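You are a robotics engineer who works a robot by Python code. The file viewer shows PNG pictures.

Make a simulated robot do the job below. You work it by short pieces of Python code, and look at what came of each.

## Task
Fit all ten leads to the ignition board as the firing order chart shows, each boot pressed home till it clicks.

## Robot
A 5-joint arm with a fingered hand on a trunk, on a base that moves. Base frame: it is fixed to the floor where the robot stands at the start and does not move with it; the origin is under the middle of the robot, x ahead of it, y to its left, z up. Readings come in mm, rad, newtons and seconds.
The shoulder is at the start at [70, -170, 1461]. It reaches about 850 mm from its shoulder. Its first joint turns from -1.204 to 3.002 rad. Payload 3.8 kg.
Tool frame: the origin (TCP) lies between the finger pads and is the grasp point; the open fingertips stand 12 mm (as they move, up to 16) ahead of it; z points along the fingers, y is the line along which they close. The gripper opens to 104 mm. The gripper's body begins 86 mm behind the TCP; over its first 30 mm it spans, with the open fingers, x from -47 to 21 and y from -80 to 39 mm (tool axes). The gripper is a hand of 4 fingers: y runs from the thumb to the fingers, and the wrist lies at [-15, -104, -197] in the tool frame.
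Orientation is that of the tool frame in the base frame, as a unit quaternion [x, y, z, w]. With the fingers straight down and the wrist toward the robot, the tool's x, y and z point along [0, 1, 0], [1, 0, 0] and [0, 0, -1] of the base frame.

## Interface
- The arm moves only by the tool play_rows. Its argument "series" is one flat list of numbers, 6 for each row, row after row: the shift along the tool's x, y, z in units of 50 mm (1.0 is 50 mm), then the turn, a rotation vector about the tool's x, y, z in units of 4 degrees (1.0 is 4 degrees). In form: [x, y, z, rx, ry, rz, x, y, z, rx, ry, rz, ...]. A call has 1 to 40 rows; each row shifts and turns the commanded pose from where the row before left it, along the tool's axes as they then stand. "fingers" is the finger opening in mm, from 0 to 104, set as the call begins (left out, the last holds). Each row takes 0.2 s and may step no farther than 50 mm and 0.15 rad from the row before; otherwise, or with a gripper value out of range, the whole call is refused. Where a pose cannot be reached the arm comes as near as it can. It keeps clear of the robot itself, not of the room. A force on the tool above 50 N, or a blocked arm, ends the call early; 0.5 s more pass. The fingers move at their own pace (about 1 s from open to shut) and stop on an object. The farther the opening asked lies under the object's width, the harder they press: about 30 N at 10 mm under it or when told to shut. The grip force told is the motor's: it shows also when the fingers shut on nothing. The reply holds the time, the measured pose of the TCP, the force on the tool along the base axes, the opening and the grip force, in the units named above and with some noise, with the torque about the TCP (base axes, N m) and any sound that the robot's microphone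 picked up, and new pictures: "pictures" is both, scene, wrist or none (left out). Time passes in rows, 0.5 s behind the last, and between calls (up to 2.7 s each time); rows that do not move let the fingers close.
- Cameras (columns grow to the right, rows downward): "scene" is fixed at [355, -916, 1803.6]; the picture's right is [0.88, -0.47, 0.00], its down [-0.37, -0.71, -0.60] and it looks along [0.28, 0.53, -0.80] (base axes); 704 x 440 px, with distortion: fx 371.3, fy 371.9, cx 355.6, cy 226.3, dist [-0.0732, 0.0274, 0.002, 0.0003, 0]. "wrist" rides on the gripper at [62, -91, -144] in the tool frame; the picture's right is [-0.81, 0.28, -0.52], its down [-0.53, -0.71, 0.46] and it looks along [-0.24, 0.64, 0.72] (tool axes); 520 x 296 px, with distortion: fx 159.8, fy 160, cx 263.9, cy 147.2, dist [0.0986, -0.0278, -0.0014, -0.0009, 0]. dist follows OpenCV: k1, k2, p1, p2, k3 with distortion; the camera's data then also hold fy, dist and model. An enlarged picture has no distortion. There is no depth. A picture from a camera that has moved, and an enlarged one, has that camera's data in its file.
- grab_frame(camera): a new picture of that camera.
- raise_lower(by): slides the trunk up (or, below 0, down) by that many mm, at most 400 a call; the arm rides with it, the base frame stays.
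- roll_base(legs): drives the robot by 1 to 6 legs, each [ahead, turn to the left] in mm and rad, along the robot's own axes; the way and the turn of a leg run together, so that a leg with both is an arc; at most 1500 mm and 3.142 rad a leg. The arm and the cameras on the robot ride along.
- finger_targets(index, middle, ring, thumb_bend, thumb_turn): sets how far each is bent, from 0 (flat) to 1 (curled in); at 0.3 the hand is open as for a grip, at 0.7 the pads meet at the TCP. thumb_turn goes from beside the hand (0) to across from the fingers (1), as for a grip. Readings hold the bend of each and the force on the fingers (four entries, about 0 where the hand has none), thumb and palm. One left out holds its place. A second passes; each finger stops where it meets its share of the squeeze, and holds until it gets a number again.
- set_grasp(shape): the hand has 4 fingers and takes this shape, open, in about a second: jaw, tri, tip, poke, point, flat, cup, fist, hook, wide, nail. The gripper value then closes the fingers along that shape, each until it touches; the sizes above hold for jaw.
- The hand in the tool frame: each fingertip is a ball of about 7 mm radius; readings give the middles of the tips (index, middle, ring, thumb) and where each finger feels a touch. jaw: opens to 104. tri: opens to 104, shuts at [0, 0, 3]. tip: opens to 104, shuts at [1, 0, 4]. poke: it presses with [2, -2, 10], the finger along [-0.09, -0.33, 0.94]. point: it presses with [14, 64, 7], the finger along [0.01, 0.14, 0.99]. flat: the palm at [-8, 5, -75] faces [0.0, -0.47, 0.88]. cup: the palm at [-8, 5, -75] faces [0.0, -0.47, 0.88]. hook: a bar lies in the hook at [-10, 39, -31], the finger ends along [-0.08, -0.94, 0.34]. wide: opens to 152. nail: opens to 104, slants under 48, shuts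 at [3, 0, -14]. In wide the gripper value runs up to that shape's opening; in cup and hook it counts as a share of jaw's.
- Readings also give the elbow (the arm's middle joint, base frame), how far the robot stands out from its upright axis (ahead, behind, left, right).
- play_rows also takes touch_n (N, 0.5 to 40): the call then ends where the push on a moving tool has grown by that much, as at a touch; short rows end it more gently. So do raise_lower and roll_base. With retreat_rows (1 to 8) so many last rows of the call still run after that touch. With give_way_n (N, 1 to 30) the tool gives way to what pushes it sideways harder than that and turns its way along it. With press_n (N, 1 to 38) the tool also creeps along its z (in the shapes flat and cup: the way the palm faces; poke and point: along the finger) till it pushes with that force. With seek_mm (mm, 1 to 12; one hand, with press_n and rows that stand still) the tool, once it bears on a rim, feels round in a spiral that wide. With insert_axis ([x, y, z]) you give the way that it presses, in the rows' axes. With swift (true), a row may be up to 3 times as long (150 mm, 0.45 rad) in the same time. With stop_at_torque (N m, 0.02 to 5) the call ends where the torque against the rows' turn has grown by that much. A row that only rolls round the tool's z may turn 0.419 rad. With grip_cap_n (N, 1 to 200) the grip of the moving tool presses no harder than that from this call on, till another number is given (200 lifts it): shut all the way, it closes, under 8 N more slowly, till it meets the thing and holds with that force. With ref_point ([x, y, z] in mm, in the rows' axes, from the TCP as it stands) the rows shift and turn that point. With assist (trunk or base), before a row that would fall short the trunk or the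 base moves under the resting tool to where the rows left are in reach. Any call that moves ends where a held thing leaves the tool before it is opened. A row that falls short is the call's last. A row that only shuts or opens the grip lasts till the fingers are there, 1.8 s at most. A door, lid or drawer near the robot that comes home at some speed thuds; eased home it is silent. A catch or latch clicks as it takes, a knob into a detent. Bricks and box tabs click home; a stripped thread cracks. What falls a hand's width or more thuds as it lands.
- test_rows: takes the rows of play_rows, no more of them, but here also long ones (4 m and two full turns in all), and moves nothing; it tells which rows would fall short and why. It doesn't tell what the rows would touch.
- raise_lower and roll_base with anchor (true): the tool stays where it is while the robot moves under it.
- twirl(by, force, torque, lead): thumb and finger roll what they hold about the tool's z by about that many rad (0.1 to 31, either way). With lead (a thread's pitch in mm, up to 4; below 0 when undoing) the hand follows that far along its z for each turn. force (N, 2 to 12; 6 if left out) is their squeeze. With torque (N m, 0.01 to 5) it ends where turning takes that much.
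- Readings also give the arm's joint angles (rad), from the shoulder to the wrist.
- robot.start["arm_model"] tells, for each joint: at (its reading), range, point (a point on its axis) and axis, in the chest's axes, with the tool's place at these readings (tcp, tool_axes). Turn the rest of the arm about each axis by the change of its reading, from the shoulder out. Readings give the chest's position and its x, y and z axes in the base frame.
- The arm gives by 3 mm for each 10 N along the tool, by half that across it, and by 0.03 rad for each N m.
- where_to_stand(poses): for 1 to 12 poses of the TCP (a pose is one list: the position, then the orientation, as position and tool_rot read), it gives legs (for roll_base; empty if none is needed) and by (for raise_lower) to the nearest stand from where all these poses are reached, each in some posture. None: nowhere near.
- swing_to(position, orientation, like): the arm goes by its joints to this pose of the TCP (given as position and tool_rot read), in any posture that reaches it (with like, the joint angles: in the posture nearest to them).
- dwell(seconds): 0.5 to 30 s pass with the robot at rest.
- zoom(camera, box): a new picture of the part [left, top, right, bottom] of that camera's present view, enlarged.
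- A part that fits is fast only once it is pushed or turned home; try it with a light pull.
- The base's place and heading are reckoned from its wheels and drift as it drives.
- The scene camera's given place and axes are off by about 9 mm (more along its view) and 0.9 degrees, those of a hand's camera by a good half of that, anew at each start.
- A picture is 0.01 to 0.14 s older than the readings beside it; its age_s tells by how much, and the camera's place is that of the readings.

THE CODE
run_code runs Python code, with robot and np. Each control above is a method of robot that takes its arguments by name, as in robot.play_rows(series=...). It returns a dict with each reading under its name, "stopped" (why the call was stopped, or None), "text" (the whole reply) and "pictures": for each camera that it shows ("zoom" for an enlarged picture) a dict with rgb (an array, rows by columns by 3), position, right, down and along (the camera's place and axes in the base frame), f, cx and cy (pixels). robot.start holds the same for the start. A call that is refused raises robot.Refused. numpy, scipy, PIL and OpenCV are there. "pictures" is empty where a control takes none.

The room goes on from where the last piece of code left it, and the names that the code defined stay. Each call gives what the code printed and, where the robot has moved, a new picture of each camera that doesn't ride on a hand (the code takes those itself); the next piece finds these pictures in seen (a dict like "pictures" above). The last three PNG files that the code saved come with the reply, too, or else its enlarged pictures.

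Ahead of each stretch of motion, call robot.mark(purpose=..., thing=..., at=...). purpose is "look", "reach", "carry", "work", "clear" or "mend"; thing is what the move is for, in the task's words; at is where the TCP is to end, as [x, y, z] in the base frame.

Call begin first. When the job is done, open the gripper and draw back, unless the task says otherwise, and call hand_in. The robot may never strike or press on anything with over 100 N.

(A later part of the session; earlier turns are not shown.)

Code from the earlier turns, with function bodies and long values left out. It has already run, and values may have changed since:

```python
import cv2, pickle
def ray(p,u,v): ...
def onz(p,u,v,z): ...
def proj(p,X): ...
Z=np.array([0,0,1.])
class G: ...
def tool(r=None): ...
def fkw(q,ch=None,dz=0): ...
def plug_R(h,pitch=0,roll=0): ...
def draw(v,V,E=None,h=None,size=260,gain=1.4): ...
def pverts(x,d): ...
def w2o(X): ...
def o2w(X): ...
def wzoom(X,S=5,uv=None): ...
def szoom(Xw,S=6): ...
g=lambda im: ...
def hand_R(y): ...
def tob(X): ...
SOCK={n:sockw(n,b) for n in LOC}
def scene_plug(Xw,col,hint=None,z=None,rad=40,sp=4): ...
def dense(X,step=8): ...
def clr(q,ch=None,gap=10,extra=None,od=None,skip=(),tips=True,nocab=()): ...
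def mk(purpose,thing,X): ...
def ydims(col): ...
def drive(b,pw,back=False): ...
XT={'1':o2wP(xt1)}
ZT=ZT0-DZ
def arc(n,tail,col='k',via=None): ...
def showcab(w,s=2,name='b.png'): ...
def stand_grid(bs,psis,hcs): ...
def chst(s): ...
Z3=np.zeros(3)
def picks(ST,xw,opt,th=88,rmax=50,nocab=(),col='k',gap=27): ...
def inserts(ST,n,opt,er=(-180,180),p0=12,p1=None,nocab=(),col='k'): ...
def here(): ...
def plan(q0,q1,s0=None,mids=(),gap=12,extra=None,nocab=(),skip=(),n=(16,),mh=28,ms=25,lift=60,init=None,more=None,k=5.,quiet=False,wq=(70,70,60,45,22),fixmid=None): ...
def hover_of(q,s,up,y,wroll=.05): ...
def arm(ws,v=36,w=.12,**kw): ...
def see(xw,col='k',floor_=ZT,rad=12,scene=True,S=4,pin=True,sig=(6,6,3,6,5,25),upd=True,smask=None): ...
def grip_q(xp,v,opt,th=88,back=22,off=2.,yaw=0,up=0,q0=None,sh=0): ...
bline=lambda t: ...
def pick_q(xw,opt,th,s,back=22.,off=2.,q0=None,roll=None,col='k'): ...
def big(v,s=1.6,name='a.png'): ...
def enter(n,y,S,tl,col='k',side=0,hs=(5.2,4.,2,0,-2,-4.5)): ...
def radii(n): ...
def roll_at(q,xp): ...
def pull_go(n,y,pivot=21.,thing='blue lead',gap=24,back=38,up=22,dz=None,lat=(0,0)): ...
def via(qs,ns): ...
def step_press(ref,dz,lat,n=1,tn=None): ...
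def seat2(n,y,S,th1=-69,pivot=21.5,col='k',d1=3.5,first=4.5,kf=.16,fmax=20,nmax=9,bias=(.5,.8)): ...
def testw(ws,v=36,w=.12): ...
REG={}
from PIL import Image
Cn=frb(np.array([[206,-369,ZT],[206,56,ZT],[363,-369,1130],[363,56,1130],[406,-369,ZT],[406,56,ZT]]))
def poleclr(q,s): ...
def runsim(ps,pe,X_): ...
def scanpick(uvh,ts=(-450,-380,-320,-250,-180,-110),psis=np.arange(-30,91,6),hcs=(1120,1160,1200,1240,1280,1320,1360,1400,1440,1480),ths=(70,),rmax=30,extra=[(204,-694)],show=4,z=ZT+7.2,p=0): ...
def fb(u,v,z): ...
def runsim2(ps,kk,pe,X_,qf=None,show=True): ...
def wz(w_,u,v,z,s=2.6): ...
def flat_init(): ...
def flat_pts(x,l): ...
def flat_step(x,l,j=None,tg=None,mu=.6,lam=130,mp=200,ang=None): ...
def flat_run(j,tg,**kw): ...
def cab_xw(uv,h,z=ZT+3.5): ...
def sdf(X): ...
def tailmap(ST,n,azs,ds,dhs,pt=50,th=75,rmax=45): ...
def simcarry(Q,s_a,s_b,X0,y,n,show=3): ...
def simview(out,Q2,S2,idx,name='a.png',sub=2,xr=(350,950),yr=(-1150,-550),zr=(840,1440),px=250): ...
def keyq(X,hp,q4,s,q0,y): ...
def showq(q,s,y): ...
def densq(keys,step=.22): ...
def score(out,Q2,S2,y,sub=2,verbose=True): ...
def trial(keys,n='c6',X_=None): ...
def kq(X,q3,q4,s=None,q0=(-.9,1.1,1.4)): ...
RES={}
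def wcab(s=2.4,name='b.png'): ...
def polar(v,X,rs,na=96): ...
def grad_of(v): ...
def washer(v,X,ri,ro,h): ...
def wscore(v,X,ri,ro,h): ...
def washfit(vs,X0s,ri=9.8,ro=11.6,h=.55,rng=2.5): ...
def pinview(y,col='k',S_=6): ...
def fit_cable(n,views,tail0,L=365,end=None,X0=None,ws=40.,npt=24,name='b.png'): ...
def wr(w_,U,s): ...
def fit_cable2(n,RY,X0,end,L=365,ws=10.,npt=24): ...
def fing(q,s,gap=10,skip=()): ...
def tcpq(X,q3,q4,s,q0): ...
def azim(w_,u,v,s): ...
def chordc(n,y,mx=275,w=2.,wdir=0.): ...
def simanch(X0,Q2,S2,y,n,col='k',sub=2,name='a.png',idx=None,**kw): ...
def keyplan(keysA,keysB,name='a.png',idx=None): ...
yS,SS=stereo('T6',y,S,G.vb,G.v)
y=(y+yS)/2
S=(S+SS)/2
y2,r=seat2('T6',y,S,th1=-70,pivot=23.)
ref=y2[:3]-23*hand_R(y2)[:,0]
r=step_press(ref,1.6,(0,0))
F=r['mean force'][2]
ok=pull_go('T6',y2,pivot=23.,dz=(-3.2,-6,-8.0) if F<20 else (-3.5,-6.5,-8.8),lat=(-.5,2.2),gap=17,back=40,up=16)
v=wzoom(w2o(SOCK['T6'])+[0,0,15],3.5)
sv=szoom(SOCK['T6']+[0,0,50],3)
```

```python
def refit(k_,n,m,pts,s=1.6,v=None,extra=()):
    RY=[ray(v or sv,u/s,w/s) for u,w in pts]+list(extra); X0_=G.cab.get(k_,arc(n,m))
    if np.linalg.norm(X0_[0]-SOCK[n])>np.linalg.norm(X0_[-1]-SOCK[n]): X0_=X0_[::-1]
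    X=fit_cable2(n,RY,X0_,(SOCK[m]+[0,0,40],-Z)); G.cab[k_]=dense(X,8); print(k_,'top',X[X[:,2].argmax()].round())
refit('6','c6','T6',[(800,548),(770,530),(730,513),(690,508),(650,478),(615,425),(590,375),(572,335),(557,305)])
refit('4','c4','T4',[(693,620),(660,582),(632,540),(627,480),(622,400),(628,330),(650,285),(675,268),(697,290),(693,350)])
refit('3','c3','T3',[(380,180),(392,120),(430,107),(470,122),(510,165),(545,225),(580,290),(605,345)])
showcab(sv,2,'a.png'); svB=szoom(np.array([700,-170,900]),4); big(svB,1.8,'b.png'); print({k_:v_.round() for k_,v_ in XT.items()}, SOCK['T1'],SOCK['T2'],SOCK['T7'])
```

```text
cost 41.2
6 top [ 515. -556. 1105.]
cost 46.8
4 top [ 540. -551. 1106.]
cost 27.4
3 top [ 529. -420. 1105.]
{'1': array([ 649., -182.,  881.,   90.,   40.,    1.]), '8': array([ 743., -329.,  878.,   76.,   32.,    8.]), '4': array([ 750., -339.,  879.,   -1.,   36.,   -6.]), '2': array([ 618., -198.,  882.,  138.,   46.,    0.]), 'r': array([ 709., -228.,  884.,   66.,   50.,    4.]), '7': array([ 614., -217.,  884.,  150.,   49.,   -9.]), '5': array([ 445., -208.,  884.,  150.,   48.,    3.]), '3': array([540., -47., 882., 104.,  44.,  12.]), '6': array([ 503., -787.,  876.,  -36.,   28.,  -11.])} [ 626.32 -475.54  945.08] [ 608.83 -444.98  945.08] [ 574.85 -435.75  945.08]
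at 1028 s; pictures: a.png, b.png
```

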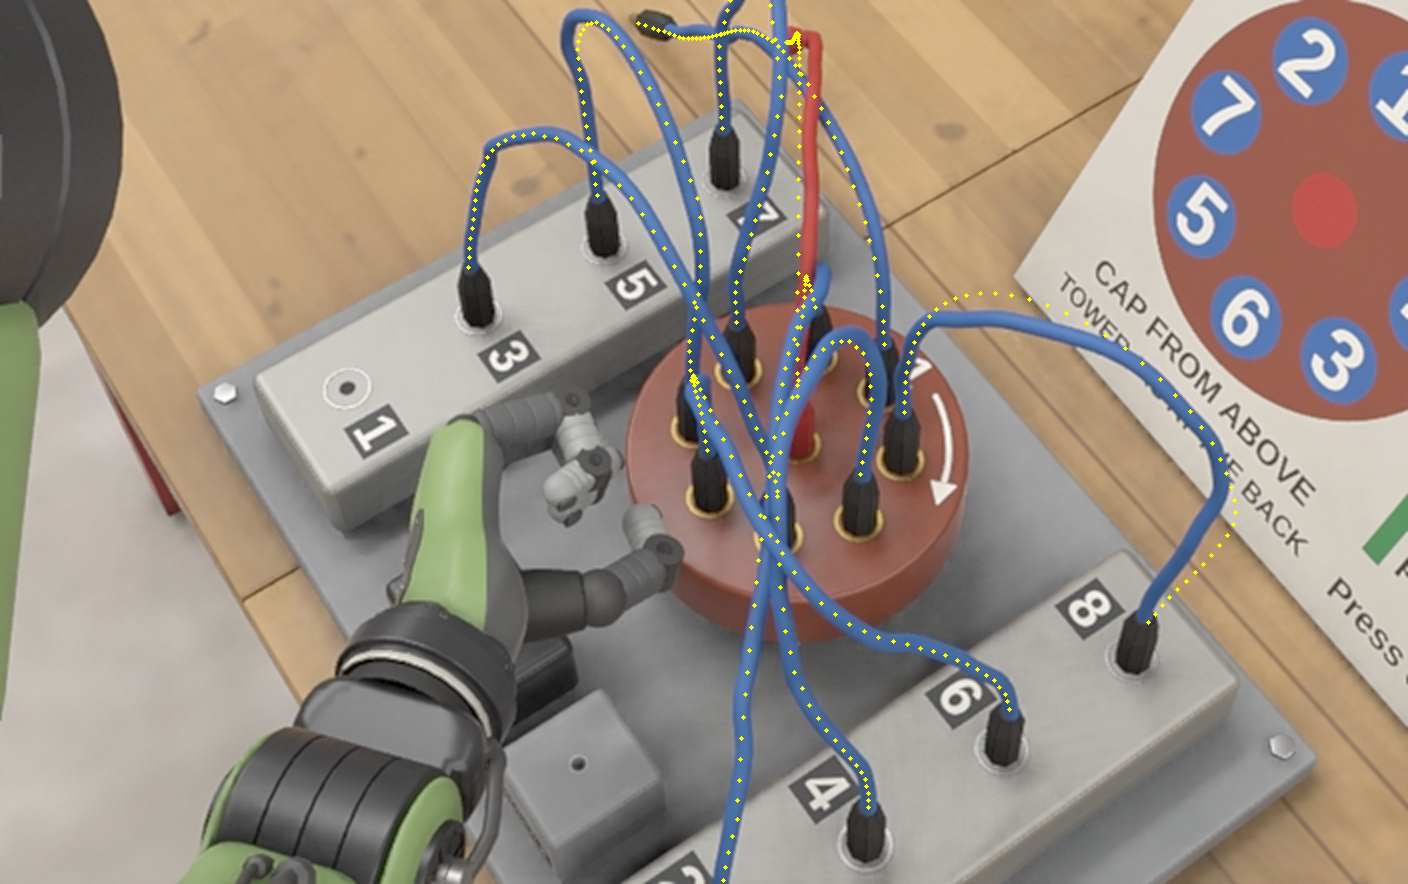

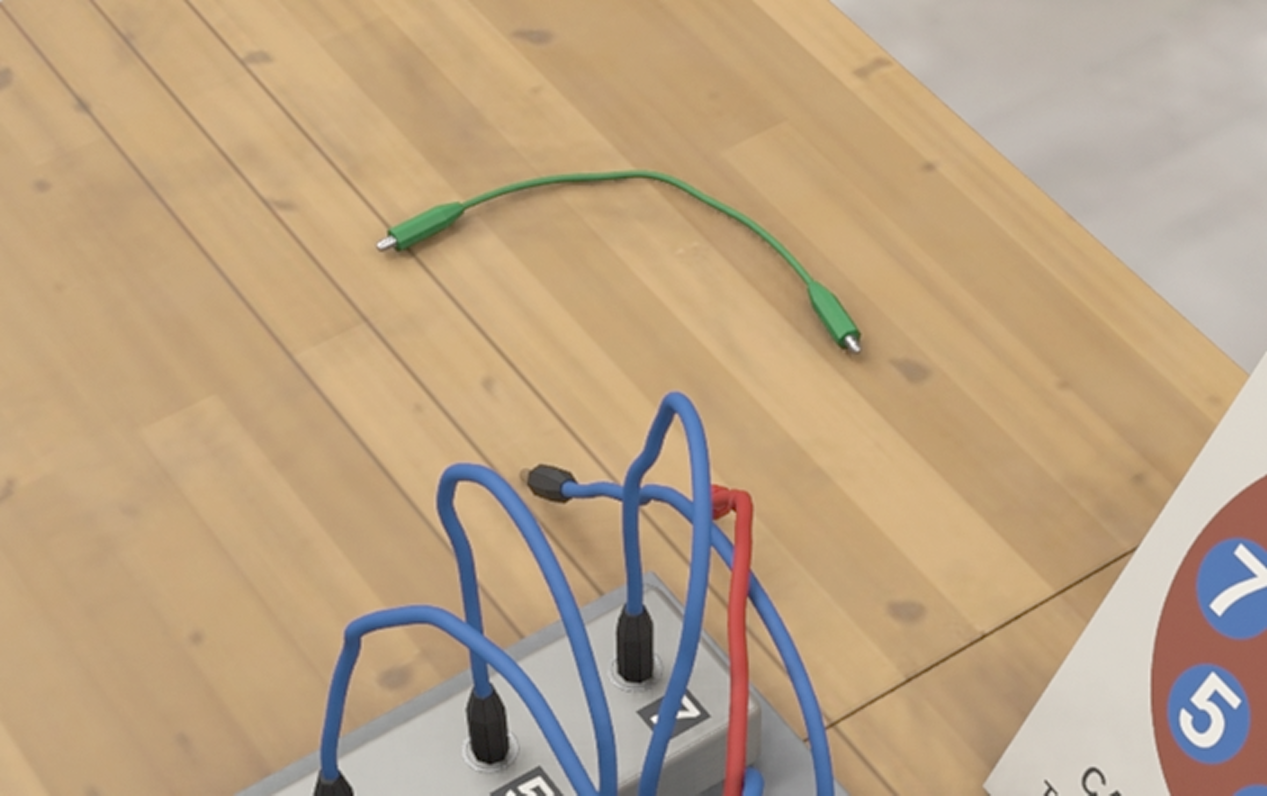

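```python
gL=scene_plug(onz(svB,425/1.8,226/1.8,ZT+5.6)[:2],'g',hint=185); i1=np.asarray(G.sim); gR=scene_plug(onz(svB,833/1.8,315/1.8,ZT+5.6)[:2],'g',hint=-100); Image.fromarray(np.hstack([i1,np.asarray(G.sim)])).save('a.png'); print(ydims('g'))
for t_ in (-240,-150,-50,30,100,150):
    ST=stand_grid([bline(t_)],np.arange(-20,100,4),(1476,)); print('t',t_,bline(t_).round())
    for k_,col in (('r','r'),('1','k')):
        for th in (70,):
            o=[(int(s[2]),a['roll'],int(min(a['hard'][0],99)),int(a['soft'][0]),a['soft'][2],round(a['q'][4],1)) for s,L_ in zip(ST,picks(ST,XT[k_],'B',th,70,nocab=(k_,) if k_=='r' else ('1','r'))) for a in L_ if a['hard'][0]>3 and a['soft'][0]>3 and a['q'][1]>.02]; print('   pick',k_,o[::2])
    for n,col in (('coil','r'),('c1','k'),('coilS','g'),('mod','g')):
        o=[(int(s[2]),a['e'],int(a['hard'][0]),int(a['soft'][0])) for s,L_ in zip(ST,inserts(ST,n,'B',col=col)) for a in L_ if a['hard'][0]>3 and a['q'][1]>.02 and a['q0'][1]>0]; print('   ins',n,o[::2])
```

```text
scene plug [654.63  10.64 865.68 188.81   1.04  -6.66] 1.22 (92, 0.2)
scene plug [ 822.59 -153.1   865.67  -93.47   -1.27   -1.05] 1.33 (69, 0.1)
[ 5.6  28.   12.2   3.15  9.9   1.95]
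t -240 [ 134. -528.]
   pick r [(96, 4, 22, 5, '1', np.float64(1.5))]
   pick 1 [(80, -24, 17, 41, '5', np.float64(1.2)), (88, -11, 23, 24, '5', np.float64(1.3)), (96, 0, 29, 21, '5', np.float64(1.5))]
   ins coil [(56, 18, 13, 91), (64, 31, 13, 81), (72, 43, 12, 40)]
   ins c1 [(72, 35, 12, 53), (80, 48, 4, 45)]
   ins coilS [(52, 16, 12, 98), (60, 29, 12, 70), (68, 41, 12, 41)]
   ins mod [(36, -2, 12, 54), (44, 11, 12, 48), (52, 24, 12, 39), (60, 35, 12, 33)]
t -150 [ 123. -439.]
   pick r [(76, -16, 28, 13, '1', np.float64(1.4)), (84, -1, 24, 8, '1', np.float64(1.4))]
   pick 1 [(64, -37, 11, 57, '5', np.float64(1.1)), (72, -23, 17, 27, '3', np.float64(1.2)), (80, -12, 23, 19, '3', np.float64(1.3)), (88, -2, 28, 21, '5', np.float64(1.5)), (96, 6, 28, 29, '5', np.float64(1.6))]
   ins coil [(40, 3, 13, 99), (48, 16, 13, 91), (56, 29, 13, 83)]
   ins c1 [(60, 23, 12, 60), (68, 36, 12, 52), (76, 49, 4, 44)]
   ins coilS [(32, -5, 12, 100), (40, 8, 12, 101), (48, 21, 12, 88), (56, 33, 12, 61)]
   ins mod [(16, -22, 12, 61), (24, -9, 12, 56), (32, 4, 12, 51), (40, 17, 12, 44), (48, 28, 12, 37), (56, 37, 12, 33), (88, 60, 7, 3)]
t -50 [ 110. -340.]
   pick r [(64, -22, 26, 15, '1', np.float64(1.3)), (72, -7, 26, 9, '1', np.float64(1.3)), (80, 5, 21, 4, '1', np.float64(1.5))]
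   pick 1 [(52, -45, 6, 70, '5', np.float64(1.0)), (60, -29, 15, 38, '3', np.float64(1.0)), (68, -17, 21, 29, '3', np.float64(1.2)), (76, -7, 25, 32, '5', np.float64(1.3)), (84, 0, 29, 37, '5', np.float64(1.5)), (92, 6, 28, 46, '5', np.float64(1.8))]
   ins coil [(16, -22, 13, 84), (24, -9, 13, 92), (32, 4, 13, 96), (40, 17, 13, 89), (48, 28, 13, 81)]
   ins c1 [(40, 2, 12, 64), (48, 15, 12, 62), (56, 28, 12, 56), (64, 39, 12, 49)]
   ins coilS [(8, -31, 12, 87), (16, -18, 12, 94), (24, -4, 12, 100), (32, 9, 12, 100), (40, 21, 12, 88), (48, 31, 12, 65), (56, 38, 12, 47), (68, 47, 4, 26)]
   ins mod [(0, -37, 12, 68), (8, -24, 12, 61), (16, -10, 12, 56), (24, 4, 12, 51), (32, 15, 12, 45), (40, 25, 12, 39), (48, 32, 12, 35), (56, 38, 12, 33), (64, 42, 12, 30)]
t 30 [ 100. -260.]
   pick r [(56, -26, 24, 18, '1', np.float64(1.2)), (64, -9, 28, 10, '1', np.float64(1.3)), (72, 3, 22, 5, '1', np.float64(1.4))]
   pick 1 [(48, -39, 10, 65, '5', np.float64(0.9)), (56, -24, 17, 49, '3', np.float64(1.0)), (64, -12, 23, 47, '5', np.float64(1.2)), (72, -5, 27, 46, '5', np.float64(1.4)), (80, 1, 29, 53, '5', np.float64(1.6)), (88, 4, 28, 65, '5', np.float64(1.8)), (96, 7, 27, 81, '5', np.float64(2.0))]
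   ins coil [(0, -39, 12, 79), (8, -26, 13, 83), (16, -12, 13, 90), (24, 2, 13, 97), (32, 14, 13, 90), (40, 24, 13, 85), (48, 32, 13, 71), (56, 38, 12, 54), (64, 43, 12, 41), (72, 47, 11, 32)]
   ins c1 [(24, -14, 12, 59), (32, 0, 12, 64), (40, 13, 12, 62), (48, 25, 12, 56), (56, 36, 12, 51)]
   ins coilS [(-4, -42, 12, 82), (4, -30, 12, 89), (12, -16, 12, 96), (20, -1, 12, 101), (28, 11, 12, 100), (36, 21, 12, 88), (44, 29, 12, 70), (52, 35, 12, 56), (60, 39, 12, 45)]
   ins mod [(-12, -50, 12, 72), (-4, -39, 12, 68), (4, -25, 12, 61), (12, -10, 12, 55), (20, 3, 12, 52), (28, 13, 12, 47), (36, 21, 12, 42), (44, 26, 12, 39)]
t 100 [  91. -191.]
   pick r [(52, -24, 25, 16, '1', np.float64(1.1)), (60, -7, 26, 9, '1', np.float64(1.2)), (68, 5, 21, 4, '1', np.float64(1.4))]
   pick 1 [(40, -48, 5, 94, '7', np.float64(0.8)), (48, -26, 16, 70, '5', np.float64(0.9)), (56, -13, 22, 61, '5', np.float64(1.1)), (64, -6, 26, 59, '5', np.float64(1.3)), (72, -1, 28, 64, '5', np.float64(1.5)), (80, 2, 30, 76, '5', np.float64(1.8)), (88, 3, 29, 92, '5', np.float64(2.0)), (96, 4, 28, 94, '7', np.float64(2.1))]
   ins coil [(-8, -46, 12, 78), (0, -34, 12, 81), (8, -20, 13, 86), (16, -5, 13, 94), (24, 7, 13, 94), (32, 17, 13, 89), (40, 25, 13, 85), (48, 31, 13, 77), (56, 34, 13, 69)]
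   ins c1 [(12, -25, 12, 54), (20, -11, 12, 60), (28, 3, 12, 64), (36, 16, 12, 61), (44, 26, 12, 55), (52, 35, 12, 51), (60, 42, 12, 48), (68, 48, 6, 45)]
   ins coilS [(-12, -50, 12, 78), (-4, -39, 12, 85), (4, -25, 12, 92), (12, -10, 12, 99), (20, 3, 12, 102), (28, 13, 12, 99), (36, 21, 12, 89), (44, 26, 12, 76)]
   ins mod [(-20, -59, 12, 69), (-12, -50, 12, 73), (-4, -37, 12, 67), (4, -22, 12, 60), (12, -8, 12, 55), (20, 2, 12, 52), (28, 10, 12, 49)]
t 150 [  85. -141.]
   pick r [(48, -27, 24, 18, '1', np.float64(1.0)), (56, -7, 26, 9, '1', np.float64(1.2)), (64, 4, 22, 5, '1', np.float64(1.4))]
   pick 1 [(16, 57, 5, 38, '3', np.float64(-0.4)), (44, -24, 17, 80, '5', np.float64(0.8)), (52, -12, 23, 73, '5', np.float64(1.0)), (60, -5, 26, 71, '5', np.float64(1.3)), (68, -1, 28, 76, '5', np.float64(1.5)), (76, 1, 29, 89, '5', np.float64(1.7)), (84, 2, 30, 95, '7', np.float64(1.9))]
   ins coil [(-16, -55, 12, 74), (-8, -44, 12, 79), (0, -31, 12, 82), (8, -17, 13, 87), (16, -3, 13, 96), (24, 8, 13, 93), (32, 17, 13, 89), (40, 23, 13, 87), (76, -116, 12, 21), (84, -112, 12, 27)]
   ins c1 [(0, -38, 12, 47), (8, -26, 12, 53), (16, -12, 12, 60), (24, 2, 12, 64), (32, 14, 12, 61), (40, 24, 12, 56), (48, 32, 12, 52), (56, 39, 12, 50), (64, 43, 12, 47), (72, 47, 8, 46)]
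   ins coilS [(-20, -59, 12, 71), (-12, -50, 12, 79), (-4, -37, 12, 86), (4, -23, 12, 93), (12, -9, 12, 99), (20, 3, 12, 102), (28, 11, 12, 100), (36, 17, 12, 97)]
   ins mod [(-20, -60, 12, 69), (-12, -50, 12, 73), (-4, -37, 12, 66), (4, -23, 12, 60), (12, -10, 12, 55), (20, -1, 12, 53)]
at 1028 s; pictures: a.png
```

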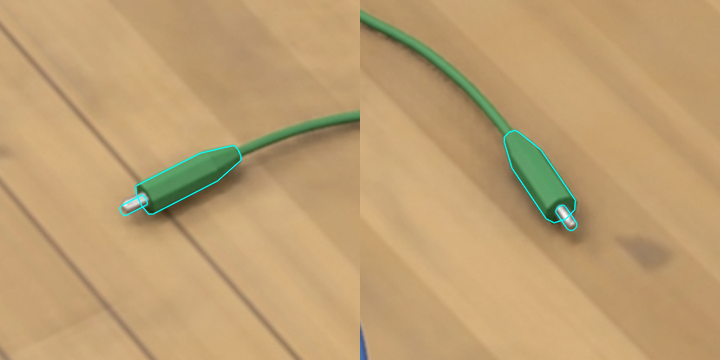

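```python
gL[4:]=0; gR[4:]=0
for nm_,xg in (('L',gL),('R',gR)):
  for t_ in (-50,30,100,150):
    ST=stand_grid([bline(t_)],np.arange(-40,131,5),(1120,1200,1280,1360,1420,1476))
    for th in (65,85):
        res=[(abs(a['roll']),s,a) for s,L_ in zip(ST,picks(ST,xg+[0,0,1.6,0,0,0],'B',th,25,nocab=('1','r'))) for a in L_ if a['soft'][0]>10 and a['q'][1]>.02 and a['hard'][0]>-12]; res.sort(key=lambda r:r[0]+(1476-r[1][3])/100); print(nm_,t_,th,len(res),[(s[2:].tolist(),a['roll'],a['q'].round(2).tolist(),a['soft'][0]) for c,s,a in res[:2]])
```

```text
L -50 65 5 [([115.0, 1280.0], -2, [-0.92, 1.17, 0.47, 1.28, 1.66], 126.6), ([110.0, 1280.0], 3, [-0.87, 1.21, 0.57, 1.22, 1.62], 108.4)]
L -50 85 5 [([105.0, 1360.0], 5, [-0.84, 1.17, 0.93, 0.64, 1.3], 116.7), ([110.0, 1360.0], -5, [-0.99, 1.22, 0.93, 0.6, 1.44], 160.0)]
L 30 65 3 [([80.0, 1200.0], -2, [-0.93, 1.77, 1.16, 0.95, 1.77], 100.9), ([70.0, 1120.0], -11, [-0.91, 2.13, 1.21, 1.01, 1.99], 103.1)]
L 30 85 4 [([70.0, 1200.0], -3, [-0.9, 2.0, 1.5, 0.44, 1.65], 119.7), ([95.0, 1360.0], 10, [-0.8, 1.14, 1.0, 0.7, 1.15], 107.2)]
L 100 65 6 [([90.0, 1280.0], 0, [-1.01, 1.4, 0.93, 1.09, 1.52], 151.2), ([65.0, 1120.0], 0, [-0.81, 1.97, 1.29, 1.02, 1.8], 74.9)]
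L 100 85 5 [([90.0, 1360.0], 6, [-0.9, 1.19, 1.06, 0.7, 1.13], 130.6), ([55.0, 1120.0], -8, [-0.83, 2.34, 1.55, 0.58, 1.76], 131.9)]
L 150 65 5 [([60.0, 1120.0], -2, [-0.85, 2.03, 1.28, 1.06, 1.77], 99.4), ([70.0, 1200.0], 5, [-0.91, 1.7, 1.17, 1.07, 1.56], 104.9)]
L 150 85 5 [([70.0, 1280.0], 1, [-0.96, 1.65, 1.4, 0.54, 1.29], 138.4), ([60.0, 1200.0], 5, [-0.83, 1.85, 1.52, 0.57, 1.39], 96.5)]
R -50 65 0 []
R -50 85 0 []
R 30 65 0 []
R 30 85 0 []
R 100 65 0 []
R 100 85 0 []
R 150 65 0 []
R 150 85 0 []
at 1028 s; pictures: none, as the robot has not moved
```

```python
def with_done(extra,f,*a,**k_):
    d0=list(G.done); G.done+=extra
    try: return f(*a,**k_)
    finally: G.done[:]=d0
print([k_ for k_ in with_done(['coil','coilS'],sdf,np.zeros((1,3)))])
for t_ in (0,40,80):
    ST=stand_grid([bline(t_)],np.arange(52,70,3),(1476,)); print('t',t_)
    Pr=picks(ST,XT['r'],'B',70,70,nocab=('r',)); P1=picks(ST,XT['1'],'B',70,70,nocab=('1','r')); Ic=inserts(ST,'coil','B'); I1=inserts(ST,'c1','B'); Is=with_done(['coil'],inserts,ST,'coilS','B',col='g'); Im=with_done(['coil','coilS'],inserts,ST,'mod','B',col='g')
    for i,s in enumerate(ST):
        f=lambda L_,k_:[(a[k_],int(a['hard'][0]),int(a['soft'][0])) for a in L_[i] if a['q'][1]>0 and a['hard'][0]>-5]
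        print('  ',s[2],'r',f(Pr,'roll'),'coil',f(Ic,'e'),'1',f(P1,'roll'),'c1',f(I1,'e'),'coilS',f(Is,'e'),'mod',f(Im,'e'))
```

```text
['table', 'plate', 'bankL', 'bankR', 'coil', 'mod', 'cap', 'chart', 'boot T1', 'boot c8', 'boot T8', 'boot T4', 'boot c4', 'boot T2', 'boot c2', 'boot C', 'boot T7', 'boot c7', 'boot T5', 'boot c5', 'boot c3', 'boot T3', 'boot c6', 'boot T6', 'boot coil', 'boot coilS', 'post']
t 0
   52.0 r [] coil [(35, 13, 63)] 1 [(-36, 12, 55)] c1 [(28, 12, 55)] coilS [(35, 4, 54)] mod [(33, 12, 35)]
   55.0 r [] coil [(38, 12, 56)] 1 [(-30, 14, 48)] c1 [(32, 12, 53)] coilS [(37, 5, 49)] mod []
   58.0 r [(-27, 24, 18)] coil [(40, 12, 49)] 1 [(-25, 17, 42)] c1 [(36, 12, 51)] coilS [(39, 6, 44)] mod []
   61.0 r [(-20, 27, 14)] coil [(42, 12, 43)] 1 [(-20, 19, 40)] c1 [(39, 12, 49)] coilS [(41, 7, 40)] mod []
   64.0 r [(-14, 29, 12)] coil [(44, 12, 38)] 1 [(-16, 21, 39)] c1 [] coilS [(43, 7, 36)] mod []
   67.0 r [(-8, 27, 10)] coil [(46, 11, 33)] 1 [(-12, 23, 40)] c1 [] coilS [(44, 8, 32)] mod []
t 40
   52.0 r [] coil [(35, 12, 63)] 1 [(-29, 15, 56)] c1 [(32, 12, 53)] coilS [(34, 3, 57)] mod []
   55.0 r [(-27, 24, 18)] coil [(37, 12, 57)] 1 [(-24, 17, 52)] c1 [(35, 12, 51)] coilS [(36, 4, 52)] mod []
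   58.0 r [(-20, 27, 14)] coil [(39, 12, 52)] 1 [(-19, 20, 50)] c1 [] coilS [(37, 5, 49)] mod []
   61.0 r [(-14, 29, 11)] coil [(41, 12, 47)] 1 [(-15, 22, 50)] c1 [] coilS [] mod []
   64.0 r [(-8, 27, 10)] coil [(43, 12, 43)] 1 [(-11, 23, 48)] c1 [] coilS [] mod []
   67.0 r [(-3, 25, 9)] coil [(44, 12, 40)] 1 [(-8, 25, 47)] c1 [] coilS [] mod []
t 80
   52.0 r [(-28, 23, 19)] coil [(34, 13, 67)] 1 [(-22, 18, 62)] c1 [(34, 12, 51)] coilS [] mod []
   55.0 r [(-20, 27, 14)] coil [(36, 12, 63)] 1 [(-17, 20, 59)] c1 [(37, 12, 50)] coilS [] mod []
   58.0 r [(-13, 29, 11)] coil [(37, 12, 60)] 1 [(-13, 22, 57)] c1 [(40, 12, 49)] coilS [] mod []
   61.0 r [(-8, 27, 10)] coil [(38, 12, 58)] 1 [(-10, 24, 56)] c1 [] coilS [] mod []
   64.0 r [(-3, 25, 9)] coil [] 1 [(-7, 25, 55)] c1 [] coilS [] mod []
   67.0 r [(1, 23, 6)] coil [] 1 [(-5, 26, 55)] c1 [] coilS [] mod []
at 1028 s; pictures: none, as the robot has not moved
```

```python
sv6=szoom(XT['r'][:3]+[0,0,20],6); big(sv6,1.8,'a.png')
s0=here(); b1=bline(40); sP=np.r_[b1,61,s0[3]]; a_=np.degrees(np.arctan2(*(b1-s0[:2])[::-1])); mids=[np.r_[s0[:2],a_,s0[3]],np.r_[b1,a_,s0[3]],sP]; xt=XT['r']
qg,yy,ro=pick_q(xt,'B',70,sP,back=21.5,off=1.); qh=hover_of(qg,sP,36,yy); print(qg.round(2),ro,qh.round(2),clr(qh,chst(sP),26,od=Z3),clr(qg,chst(sP),26,od=Z3,nocab=('r',)))
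for nm_,qm in dict(a=[-.9,.4,2.2,.3,-.6],b=[-.6,.7,2.1,.2,0.],c=[-.3,.5,2.1,-.3,.2]).items():
    Qa,Qb=plan(G.q,qh,s0,mids,gap=26,n=(9,16),lift=0,mh=40,ms=45,init=via([G.q,np.array(qm),qh],[9,16])); RES['p'+nm_]=(Qa,Qb,G.pl['cost']); print(nm_,Qa[-1].round(2),fkw(Qa[-1],chst(s0))[0].round(),fkw(Qa[-1],chst(sP))[0].round(),np.vstack([Qa,Qb])[:,1].min())
```

```text
[ 0.18  0.57  0.94 -1.57  1.22] -14.202999059488159 [ 0.2   0.6   1.01 -1.65  1.19] ((57.0, 'idx1', 'table'), (29.3, 'th0', 'r')) ((25.9, 'idx1', 'table'), (11.2, 'th1', '1'))
cost 3109 hard 39 idx0 @1 soft 37 idx0 @24 top 989 len 398
a [-0.9   0.32  2.13 -0.29 -0.64] [ 475. -548.  966.] [ 426. -153.  966.] 0.10163630185653276
cost 3216 hard 39 idx0 @1 soft 37 idx0 @24 top 1007 len 395
b [-0.76  0.15  2.39 -1.   -1.04] [ 472. -532. 1007.] [ 418. -140. 1007.] 0.08656711500596484
cost 3499 hard 39 idx0 @1 soft 37 idx0 @24 top 1026 len 426
c [-0.95  0.34  2.39 -0.57 -0.65] [ 463. -538. 1026.] [ 410. -148. 1026.] 0.1022711710600127
at 1028 s; pictures: a.png
```

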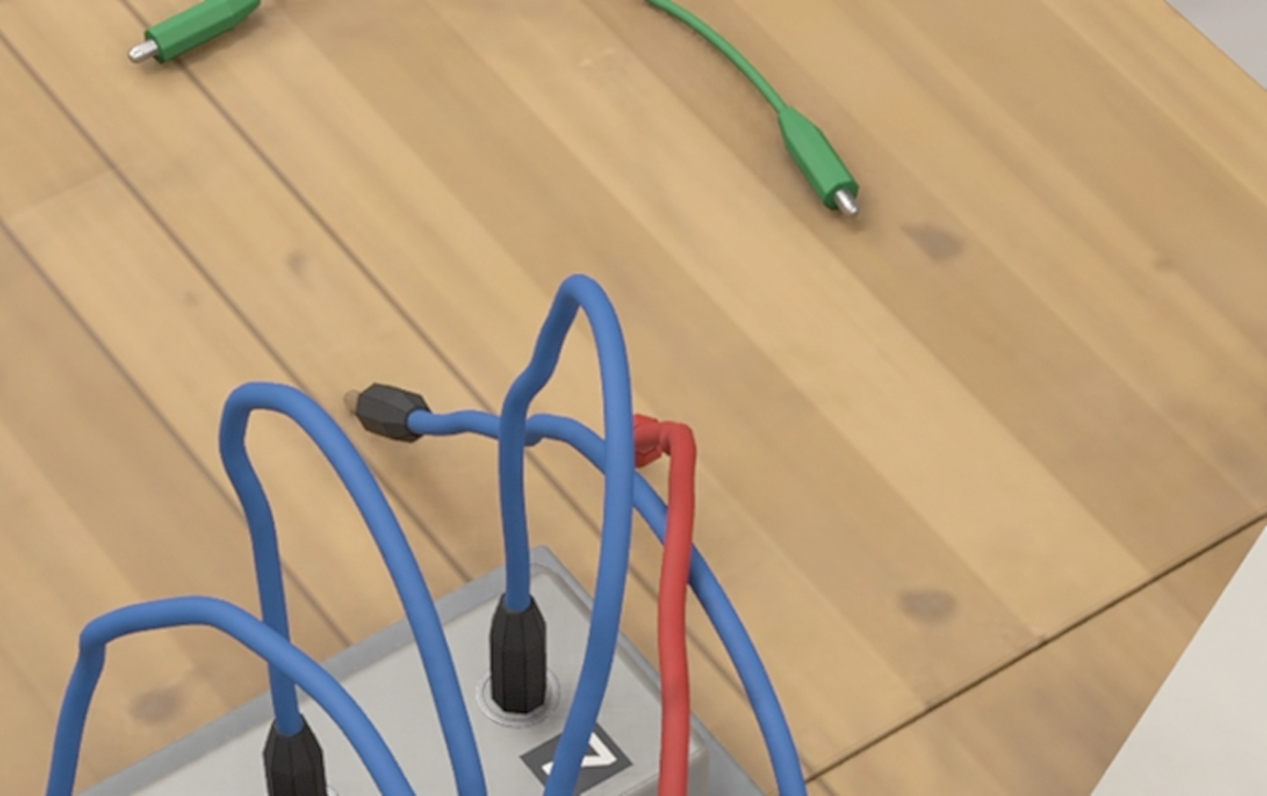

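```python
Qa,Qb=plan(G.q,qh,s0,mids,gap=26,n=(7,16),lift=0,mh=62,ms=70,k=9.,init=via([G.q,np.array([-.9,.4,2.2,.1,-.5]),qh],[7,16]))
for q in Qa[::2]: print(q.round(2),fkw(q,chst(s0))[0].round(),clr(q,chst(s0),26,od=Z3))
print([tuple(int(c[0]) for c in clr(Qa[-1],chst(np.r_[s0[:2],a,s0[3]]),26,od=Z3)) for a in np.arange(41,99,7)])
print([tuple(int(c[0]) for c in clr(Qa[-1],chst(np.r_[b1,a,s0[3]]),26,od=Z3)) for a in np.arange(98,55,-7)])
for q in Qb[::2]: print(q.round(2),fkw(q,chst(sP))[0].round(),clr(q,chst(sP),26,od=Z3))
testw(list(Qa)+list(Qb),v=44,w=.148)
```

```text
cost 9442 hard 46 idx0 @1 soft 44 idx0 @22 top 1009 len 461
[-0.82  0.06  2.    0.04 -1.32] [ 494. -494.  993.] ((46.1, 'idx0', 'boot T6'), (46.7, 'idx0', '6'))
[-0.89  0.01  2.15 -0.2  -1.33] [ 471. -503.  999.] ((62.5, 'idx1', 'cap'), (66.9, 'idx0', '6'))
[-0.89  0.01  2.28 -0.5  -1.23] [ 457. -512. 1003.] ((74.1, 'idx1', 'cap'), (70.5, 'th1', '2'))
[-0.86  0.03  2.39 -0.81 -1.09] [ 447. -521. 1009.] ((81.5, 'idx1', 'coil'), (68.6, 'ring3', '6'))
[(81, 68), (81, 81), (83, 76), (81, 77), (81, 91), (84, 90), (95, 105), (102, 130), (113, 162)]
[(151, 181), (143, 198), (141, 219), (141, 223), (141, 228), (141, 195), (141, 161)]
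[-0.76  0.11  2.36 -0.92 -1.  ] [ 410. -131.  998.] ((129.8, 'idx1', 'table'), (180.3, 'th1', '3'))
[-0.58  0.21  2.26 -1.14 -0.79] [ 455. -124.  979.] ((109.1, 'idx1', 'table'), (162.0, 'fore2', '3'))
[-0.39  0.29  2.11 -1.34 -0.56] [ 501. -120.  965.] ((91.6, 'idx1', 'table'), (130.0, 'fore3', '3'))
[-0.2   0.34  1.92 -1.51 -0.34] [ 548. -122.  955.] ((77.0, 'idx2', 'table'), (90.3, 'elbow', '3'))
[-0.04  0.39  1.69 -1.62 -0.12] [ 593. -129.  949.] ((67.3, 'idx2', 'table'), (67.4, 'elbow', '3'))
[ 0.09  0.46  1.47 -1.67  0.14] [ 637. -145.  947.] ((64.4, 'idx2', 'table'), (65.0, 'elbow', '3'))
[ 0.17  0.53  1.27 -1.67  0.49] [ 677. -171.  943.] ((66.3, 'idx2', 'table'), (65.6, 'th0', '1'))
[ 0.2   0.58  1.09 -1.65  0.93] [ 705. -210.  932.] ((63.4, 'idx1', 'table'), (44.3, 'idx0', 'r'))
25 every row is in reach
fingertips at the last pose, as now bent (base frame): [[733.0, -740.0, 929.0], [730.0, -724.0, 967.0], [721.0, -730.0, 981.0], [714.0, -714.0, 935.0]]
at 1028 s; pictures: scene
```

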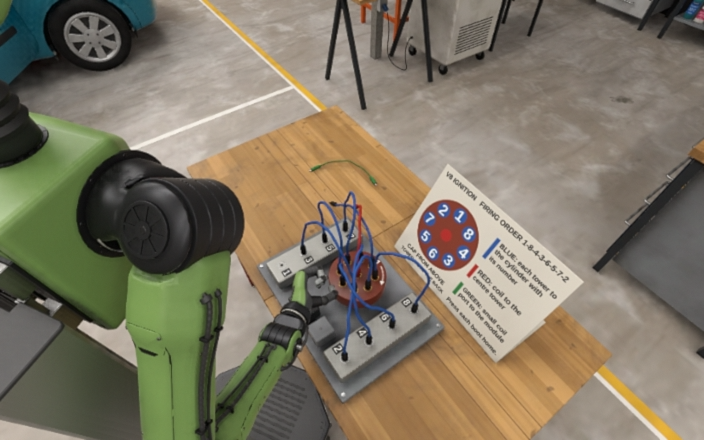

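```python
mk('reach','free end of the red lead',fkw(qg,chst(sP))[0]); r=arm(list(Qa),v=30,w=.13,fingers=26); assert not r['stopped']
r=drive(b1,61); print(here(),sP); w_=wcab(2.6,'a.png')
```

```text
t 1029.8 stop None pos [ 445.4 -529.5 1008.6] F [0.4, -0.1, -0.5] M [0.0, 0.0, 0.02] gap 25.8 grip 0.1 hc 1477.1 psi 41.2 {'stops so far': 2}
t 1036.1 stop None pos [ 393.3 -152.7 1009.3] F [-0.2, -0.1, -0.1] M [-0.01, -0.02, 0.01] gap 25.8 grip 0.0 hc 1477.9 psi 59.2 {'stops so far': 2}
[ 107.91 -244.9    58.64 1477.9 ] [  98.92 -250.32   61.   1477.1 ]
at 1036 s; pictures: scene, a.png
```

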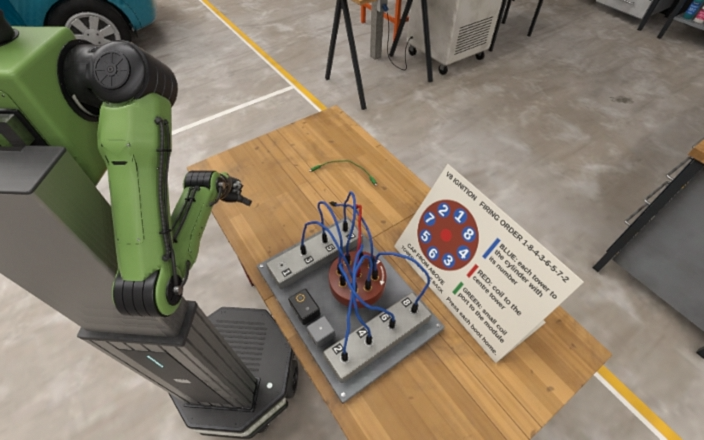

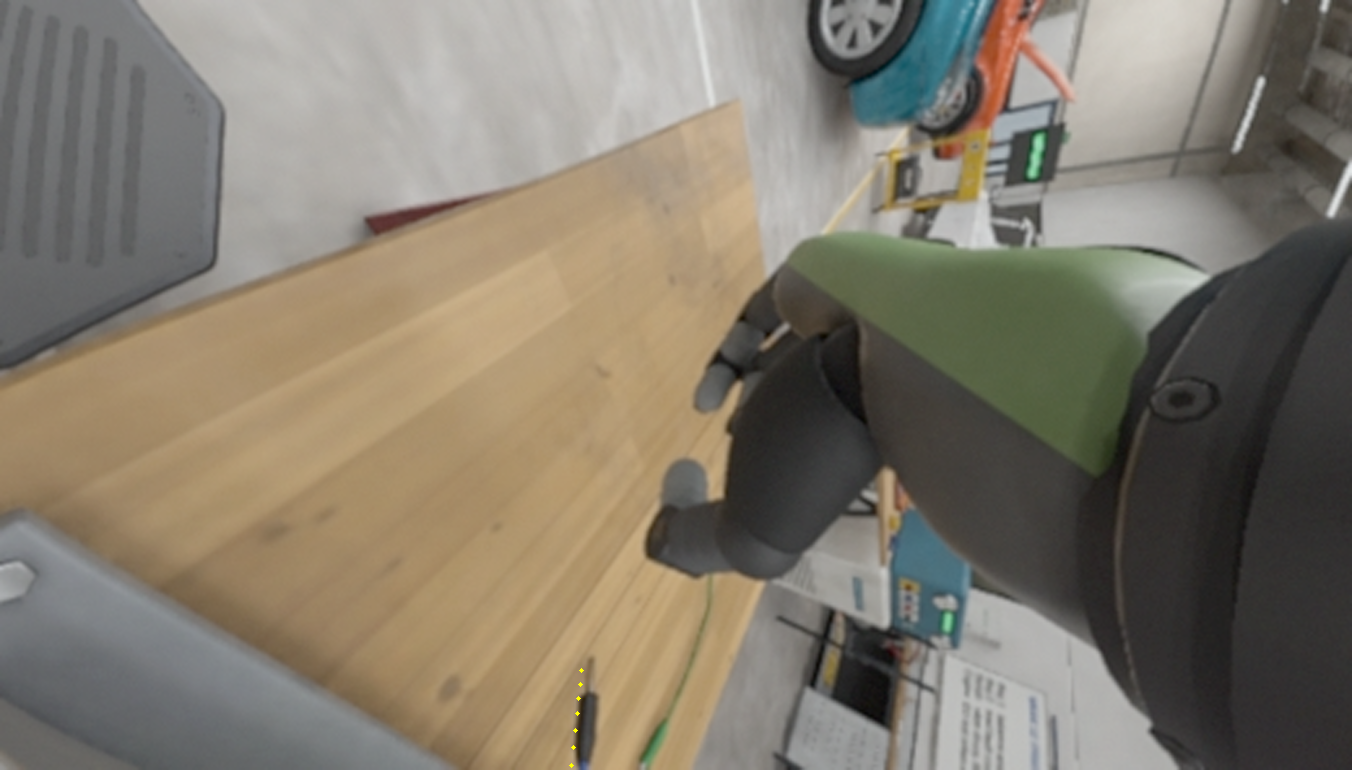

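```python
for u,v_,z in [(738,100,ZT),(600,158,ZT),(300,265,ZT),(0,385,ZT),(22,510,875.1),(440,765,875.1),(590,660,ZT+3)]:
    X=o2w(wz(w_,u,v_,z)); print((u,v_),X.round(),tob(X).round())
print(tob(np.array(Cn)).round()); svC=szoom(SOCK['coilS'],6); im=cv2.resize(g(svC['rgb']),None,fx=2,fy=2,interpolation=cv2.INTER_CUBIC); aa=np.linspace(0,2*np.pi,24)
for n in ('coil','coilS','mod','c1'):
    for r_ in radii(n)[-1:]:
        for u in proj(svC,SOCK[n]+np.c_[r_*np.cos(aa),r_*np.sin(aa),0*aa])*2+.5: cv2.circle(im,(int(round(u[0])),int(round(u[1]))),1,(255,0,255),-1)
Image.fromarray(im).save('a.png'); print({n:(REG[n]-SOCK[n]).round(1) for n in REG}); print(XT['1'][:3]+27*plug_R(*XT['1'][3:5])[:,0])
```

```text
(738, 100) [263. 251. 860.] [-182.  767.  860.]
(600, 158) [291.  16. 860.] [-184.  530.  860.]
(300, 265) [ 313. -179.  860.] [-188.  334.  860.]
(0, 385) [ 324. -262.  860.] [-187.  251.  860.]
(22, 510) [ 356. -275.  875.] [-157.  233.  875.]
(440, 765) [ 572. -251.  875.] [ 61. 230. 875.]
(590, 660) [ 650. -152.  863.] [151. 318. 863.]
[[ 206. -369.  860.]
 [ 206.   56.  860.]
 [ 363. -369. 1130.]
 [ 363.   56. 1130.]
 [ 406. -369.  860.]
 [ 406.   56.  860.]]
{'c1': array([-0.1,  0.1,  0. ]), 'c3': array([-0.2,  0.1,  0. ]), 'c5': array([-0.3,  0.1,  0. ]), 'T3': array([-0.1,  0.1, -0. ]), 'T6': array([-0. ,  0.2,  0. ]), 'coil': array([0., 0., 0.]), 'coilS': array([ 0. , -0.1,  0. ]), 'mod': array([ 0.2, -0.3,  0. ]), 'c6': array([-0.2,  0.1,  0. ])}
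[ 649.43 -161.6   863.53]
at 1036 s; pictures: a.png
```

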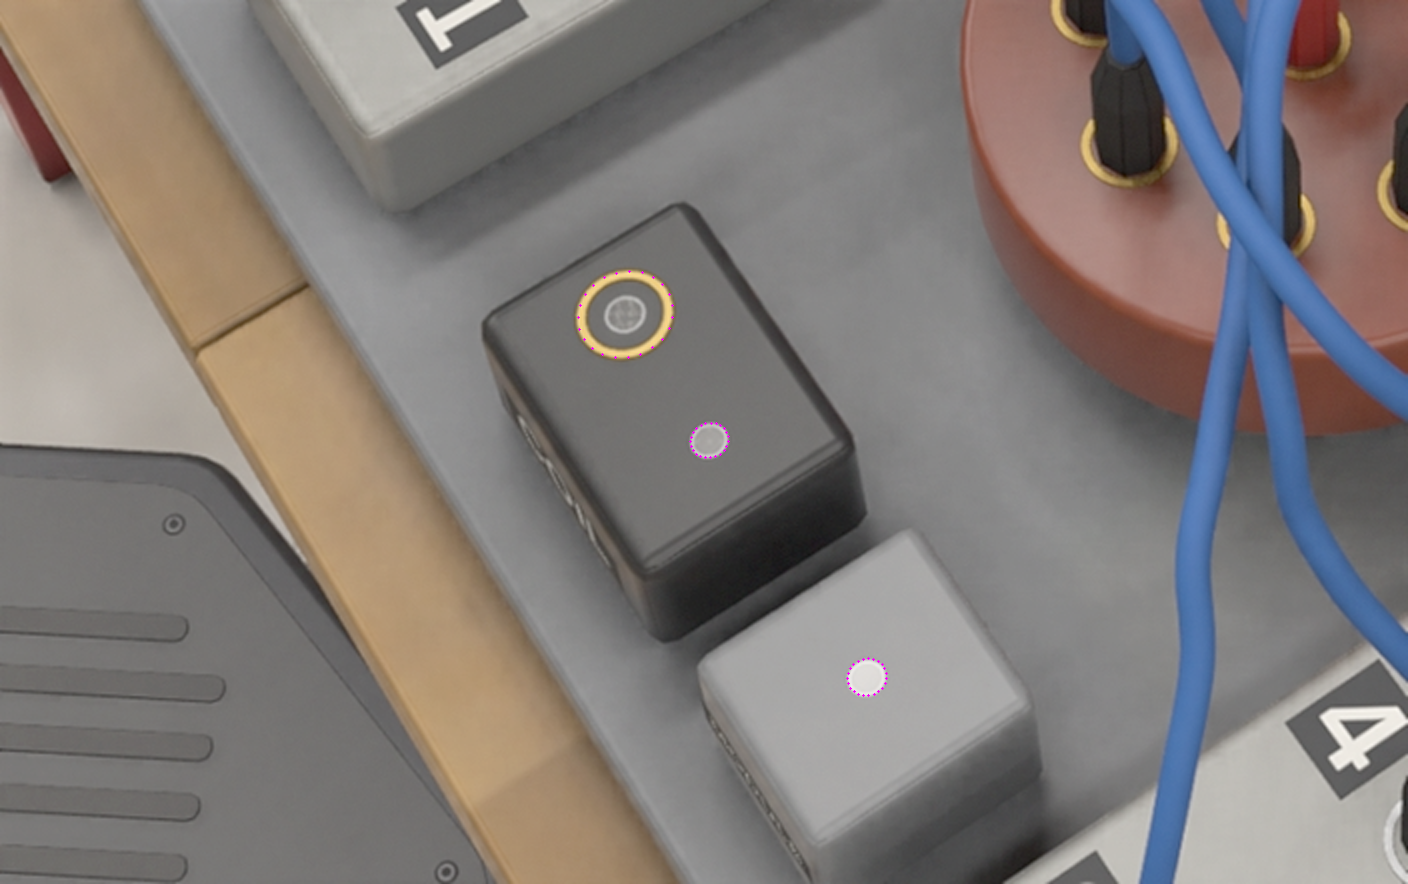

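```python
G.od[:2]+=[-2,-5.5]; s0=here(); xt=XT['r'].copy(); xt[3]=72
qg,yy,ro=pick_q(xt,'B',70,s0,back=21.5,off=1.); qh=hover_of(qg,s0,38,yy); print(s0.round(),qg.round(2),ro,clr(qh,chst(s0),26,od=Z3),clr(qg,chst(s0),26,od=Z3,nocab=('r',)))
(Qb,)=plan(G.q,qh,s0,gap=26,n=(16,),lift=0,mh=55,ms=60,k=7.,init=np.vstack([G.q,Qb[:-1],qh])); r=arm(list(Qb),v=40,w=.148); assert not r['stopped']
w_=wcab(2.4,'b.png'); v=wzoom(w2o(xt[:3]),3.5); big(v,2,'a.png')
```

```text
[ 106. -250.   59. 1478.] [ 0.22  0.54  0.92 -1.57  1.13] -20.351462622478625 ((55.5, 'idx1', 'table'), (30.7, 'th0', 'r')) ((23.5, 'idx1', 'table'), (12.6, 'th1', '1'))
cost 3481 hard 61 idx1 @15 soft 43 idx0 @15 top 1009 len 367
t 1040.8 stop None pos [ 709.6 -237.4  922.4] F [-0.6, -0.6, 0.3] M [-0.01, -0.02, 0.02] gap 25.8 grip 0.0 hc 1477.9 psi 59.2 {'stops so far': 2}
at 1041 s; pictures: scene, b.png, a.png
```

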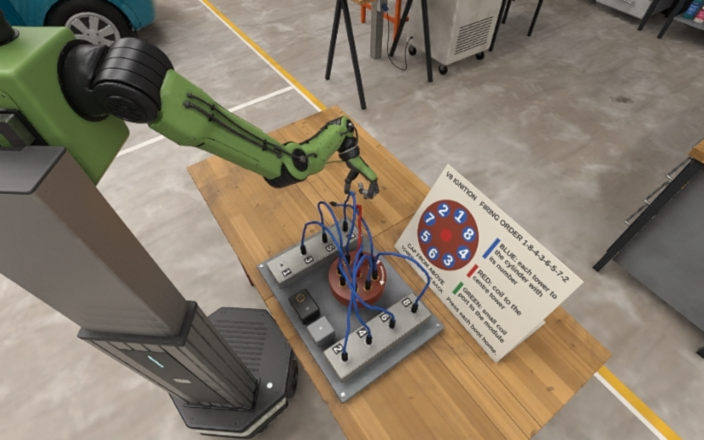

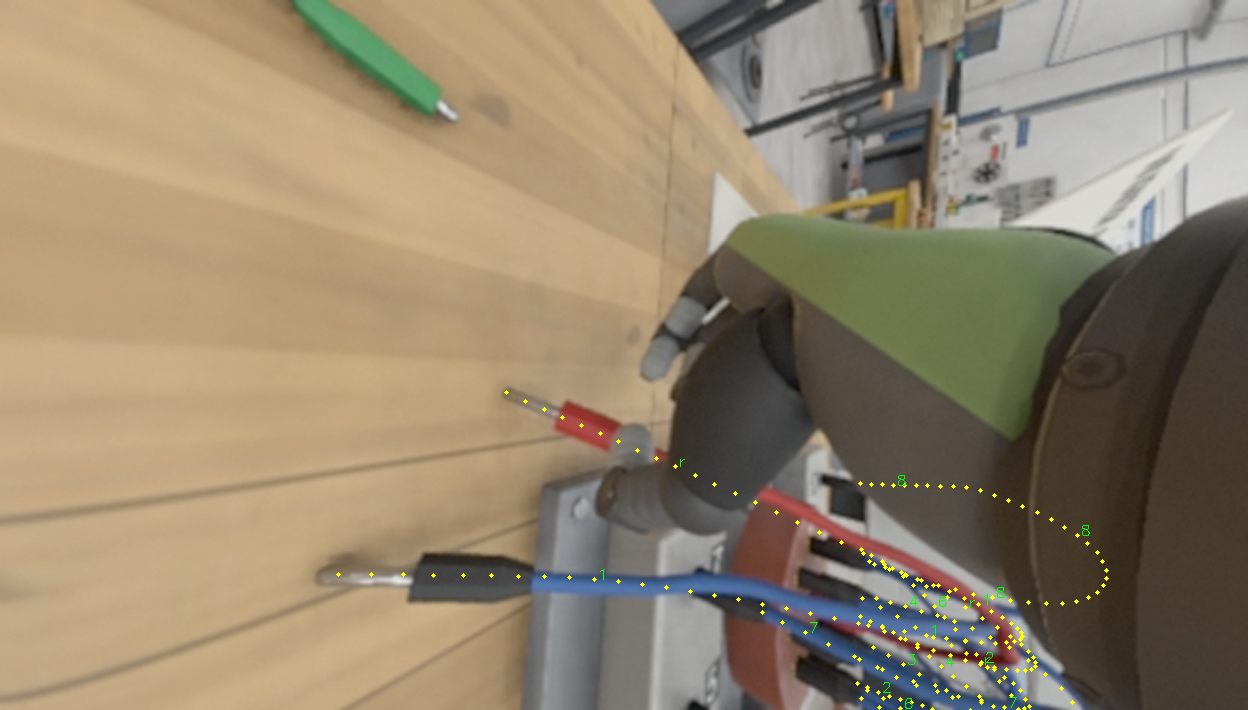

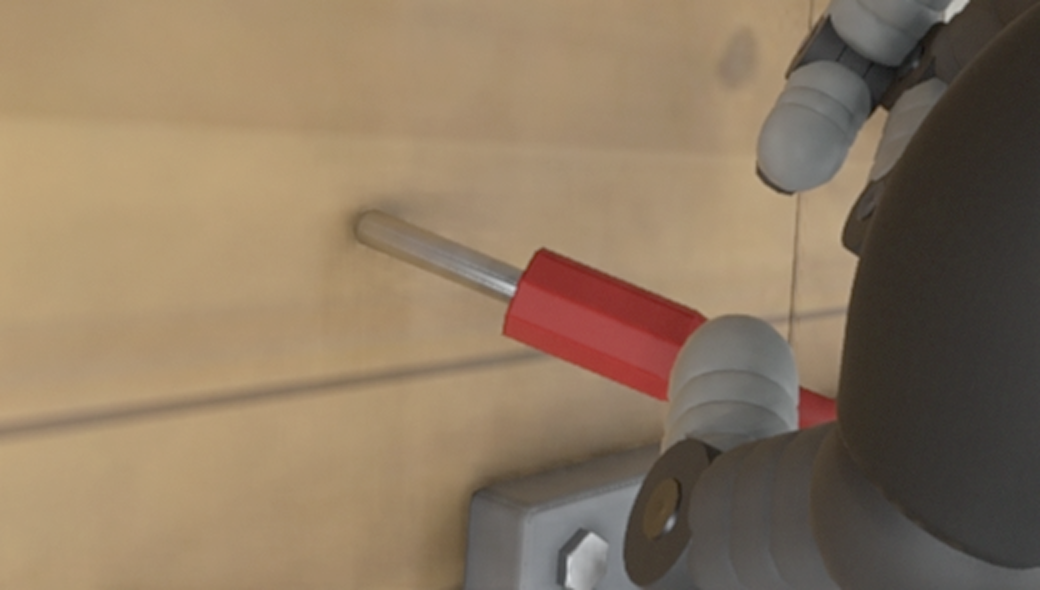

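```python
xp,v=see(xt,'r',floor_=ZT,rad=10,scene=False); print(o2w(xp[:3]).round(1))
sv=szoom(xt[:3]+[0,0,20],6); Image.fromarray(np.asarray(draw(sv,pverts(np.r_[o2w(xp[:3]),xp[3:]],ydims('r')),None,size=600,h=80))).save('b.png')
for th in (66,70,75): q_=grip_q(xp,v,'B',th=th,back=21.5,off=1.); print(th,q_.round(2),roll_at(q_,xp),clr(q_,gap=24,nocab=('r',)))
```

```text
fit [ 703.26 -228.64  884.56   69.08   47.53   -1.24] sd [0.  0.3 0.3 0.2 0.7 1.2] shift [] [130] 0.05
moved [ 0.5  0.6  0.5 -3.5 -2.  -5.5]
[ 709.2 -227.8  884.6]
66 [ 0.09  0.56  1.12 -1.53  1.25] -12.70458786580143 ((27.5, 'th0', 'plate'), (12.4, 'th1', '1'))
70 [ 0.18  0.55  1.   -1.56  1.19] -17.10688985125975 ((26.2, 'idx1', 'table'), (13.5, 'th1', '1'))
75 [ 0.32  0.54  0.77 -1.58  1.11] -24.732824163971596 ((23.8, 'idx1', 'table'), (15.9, 'th1', '1'))
at 1041 s; pictures: a.png, b.png
```

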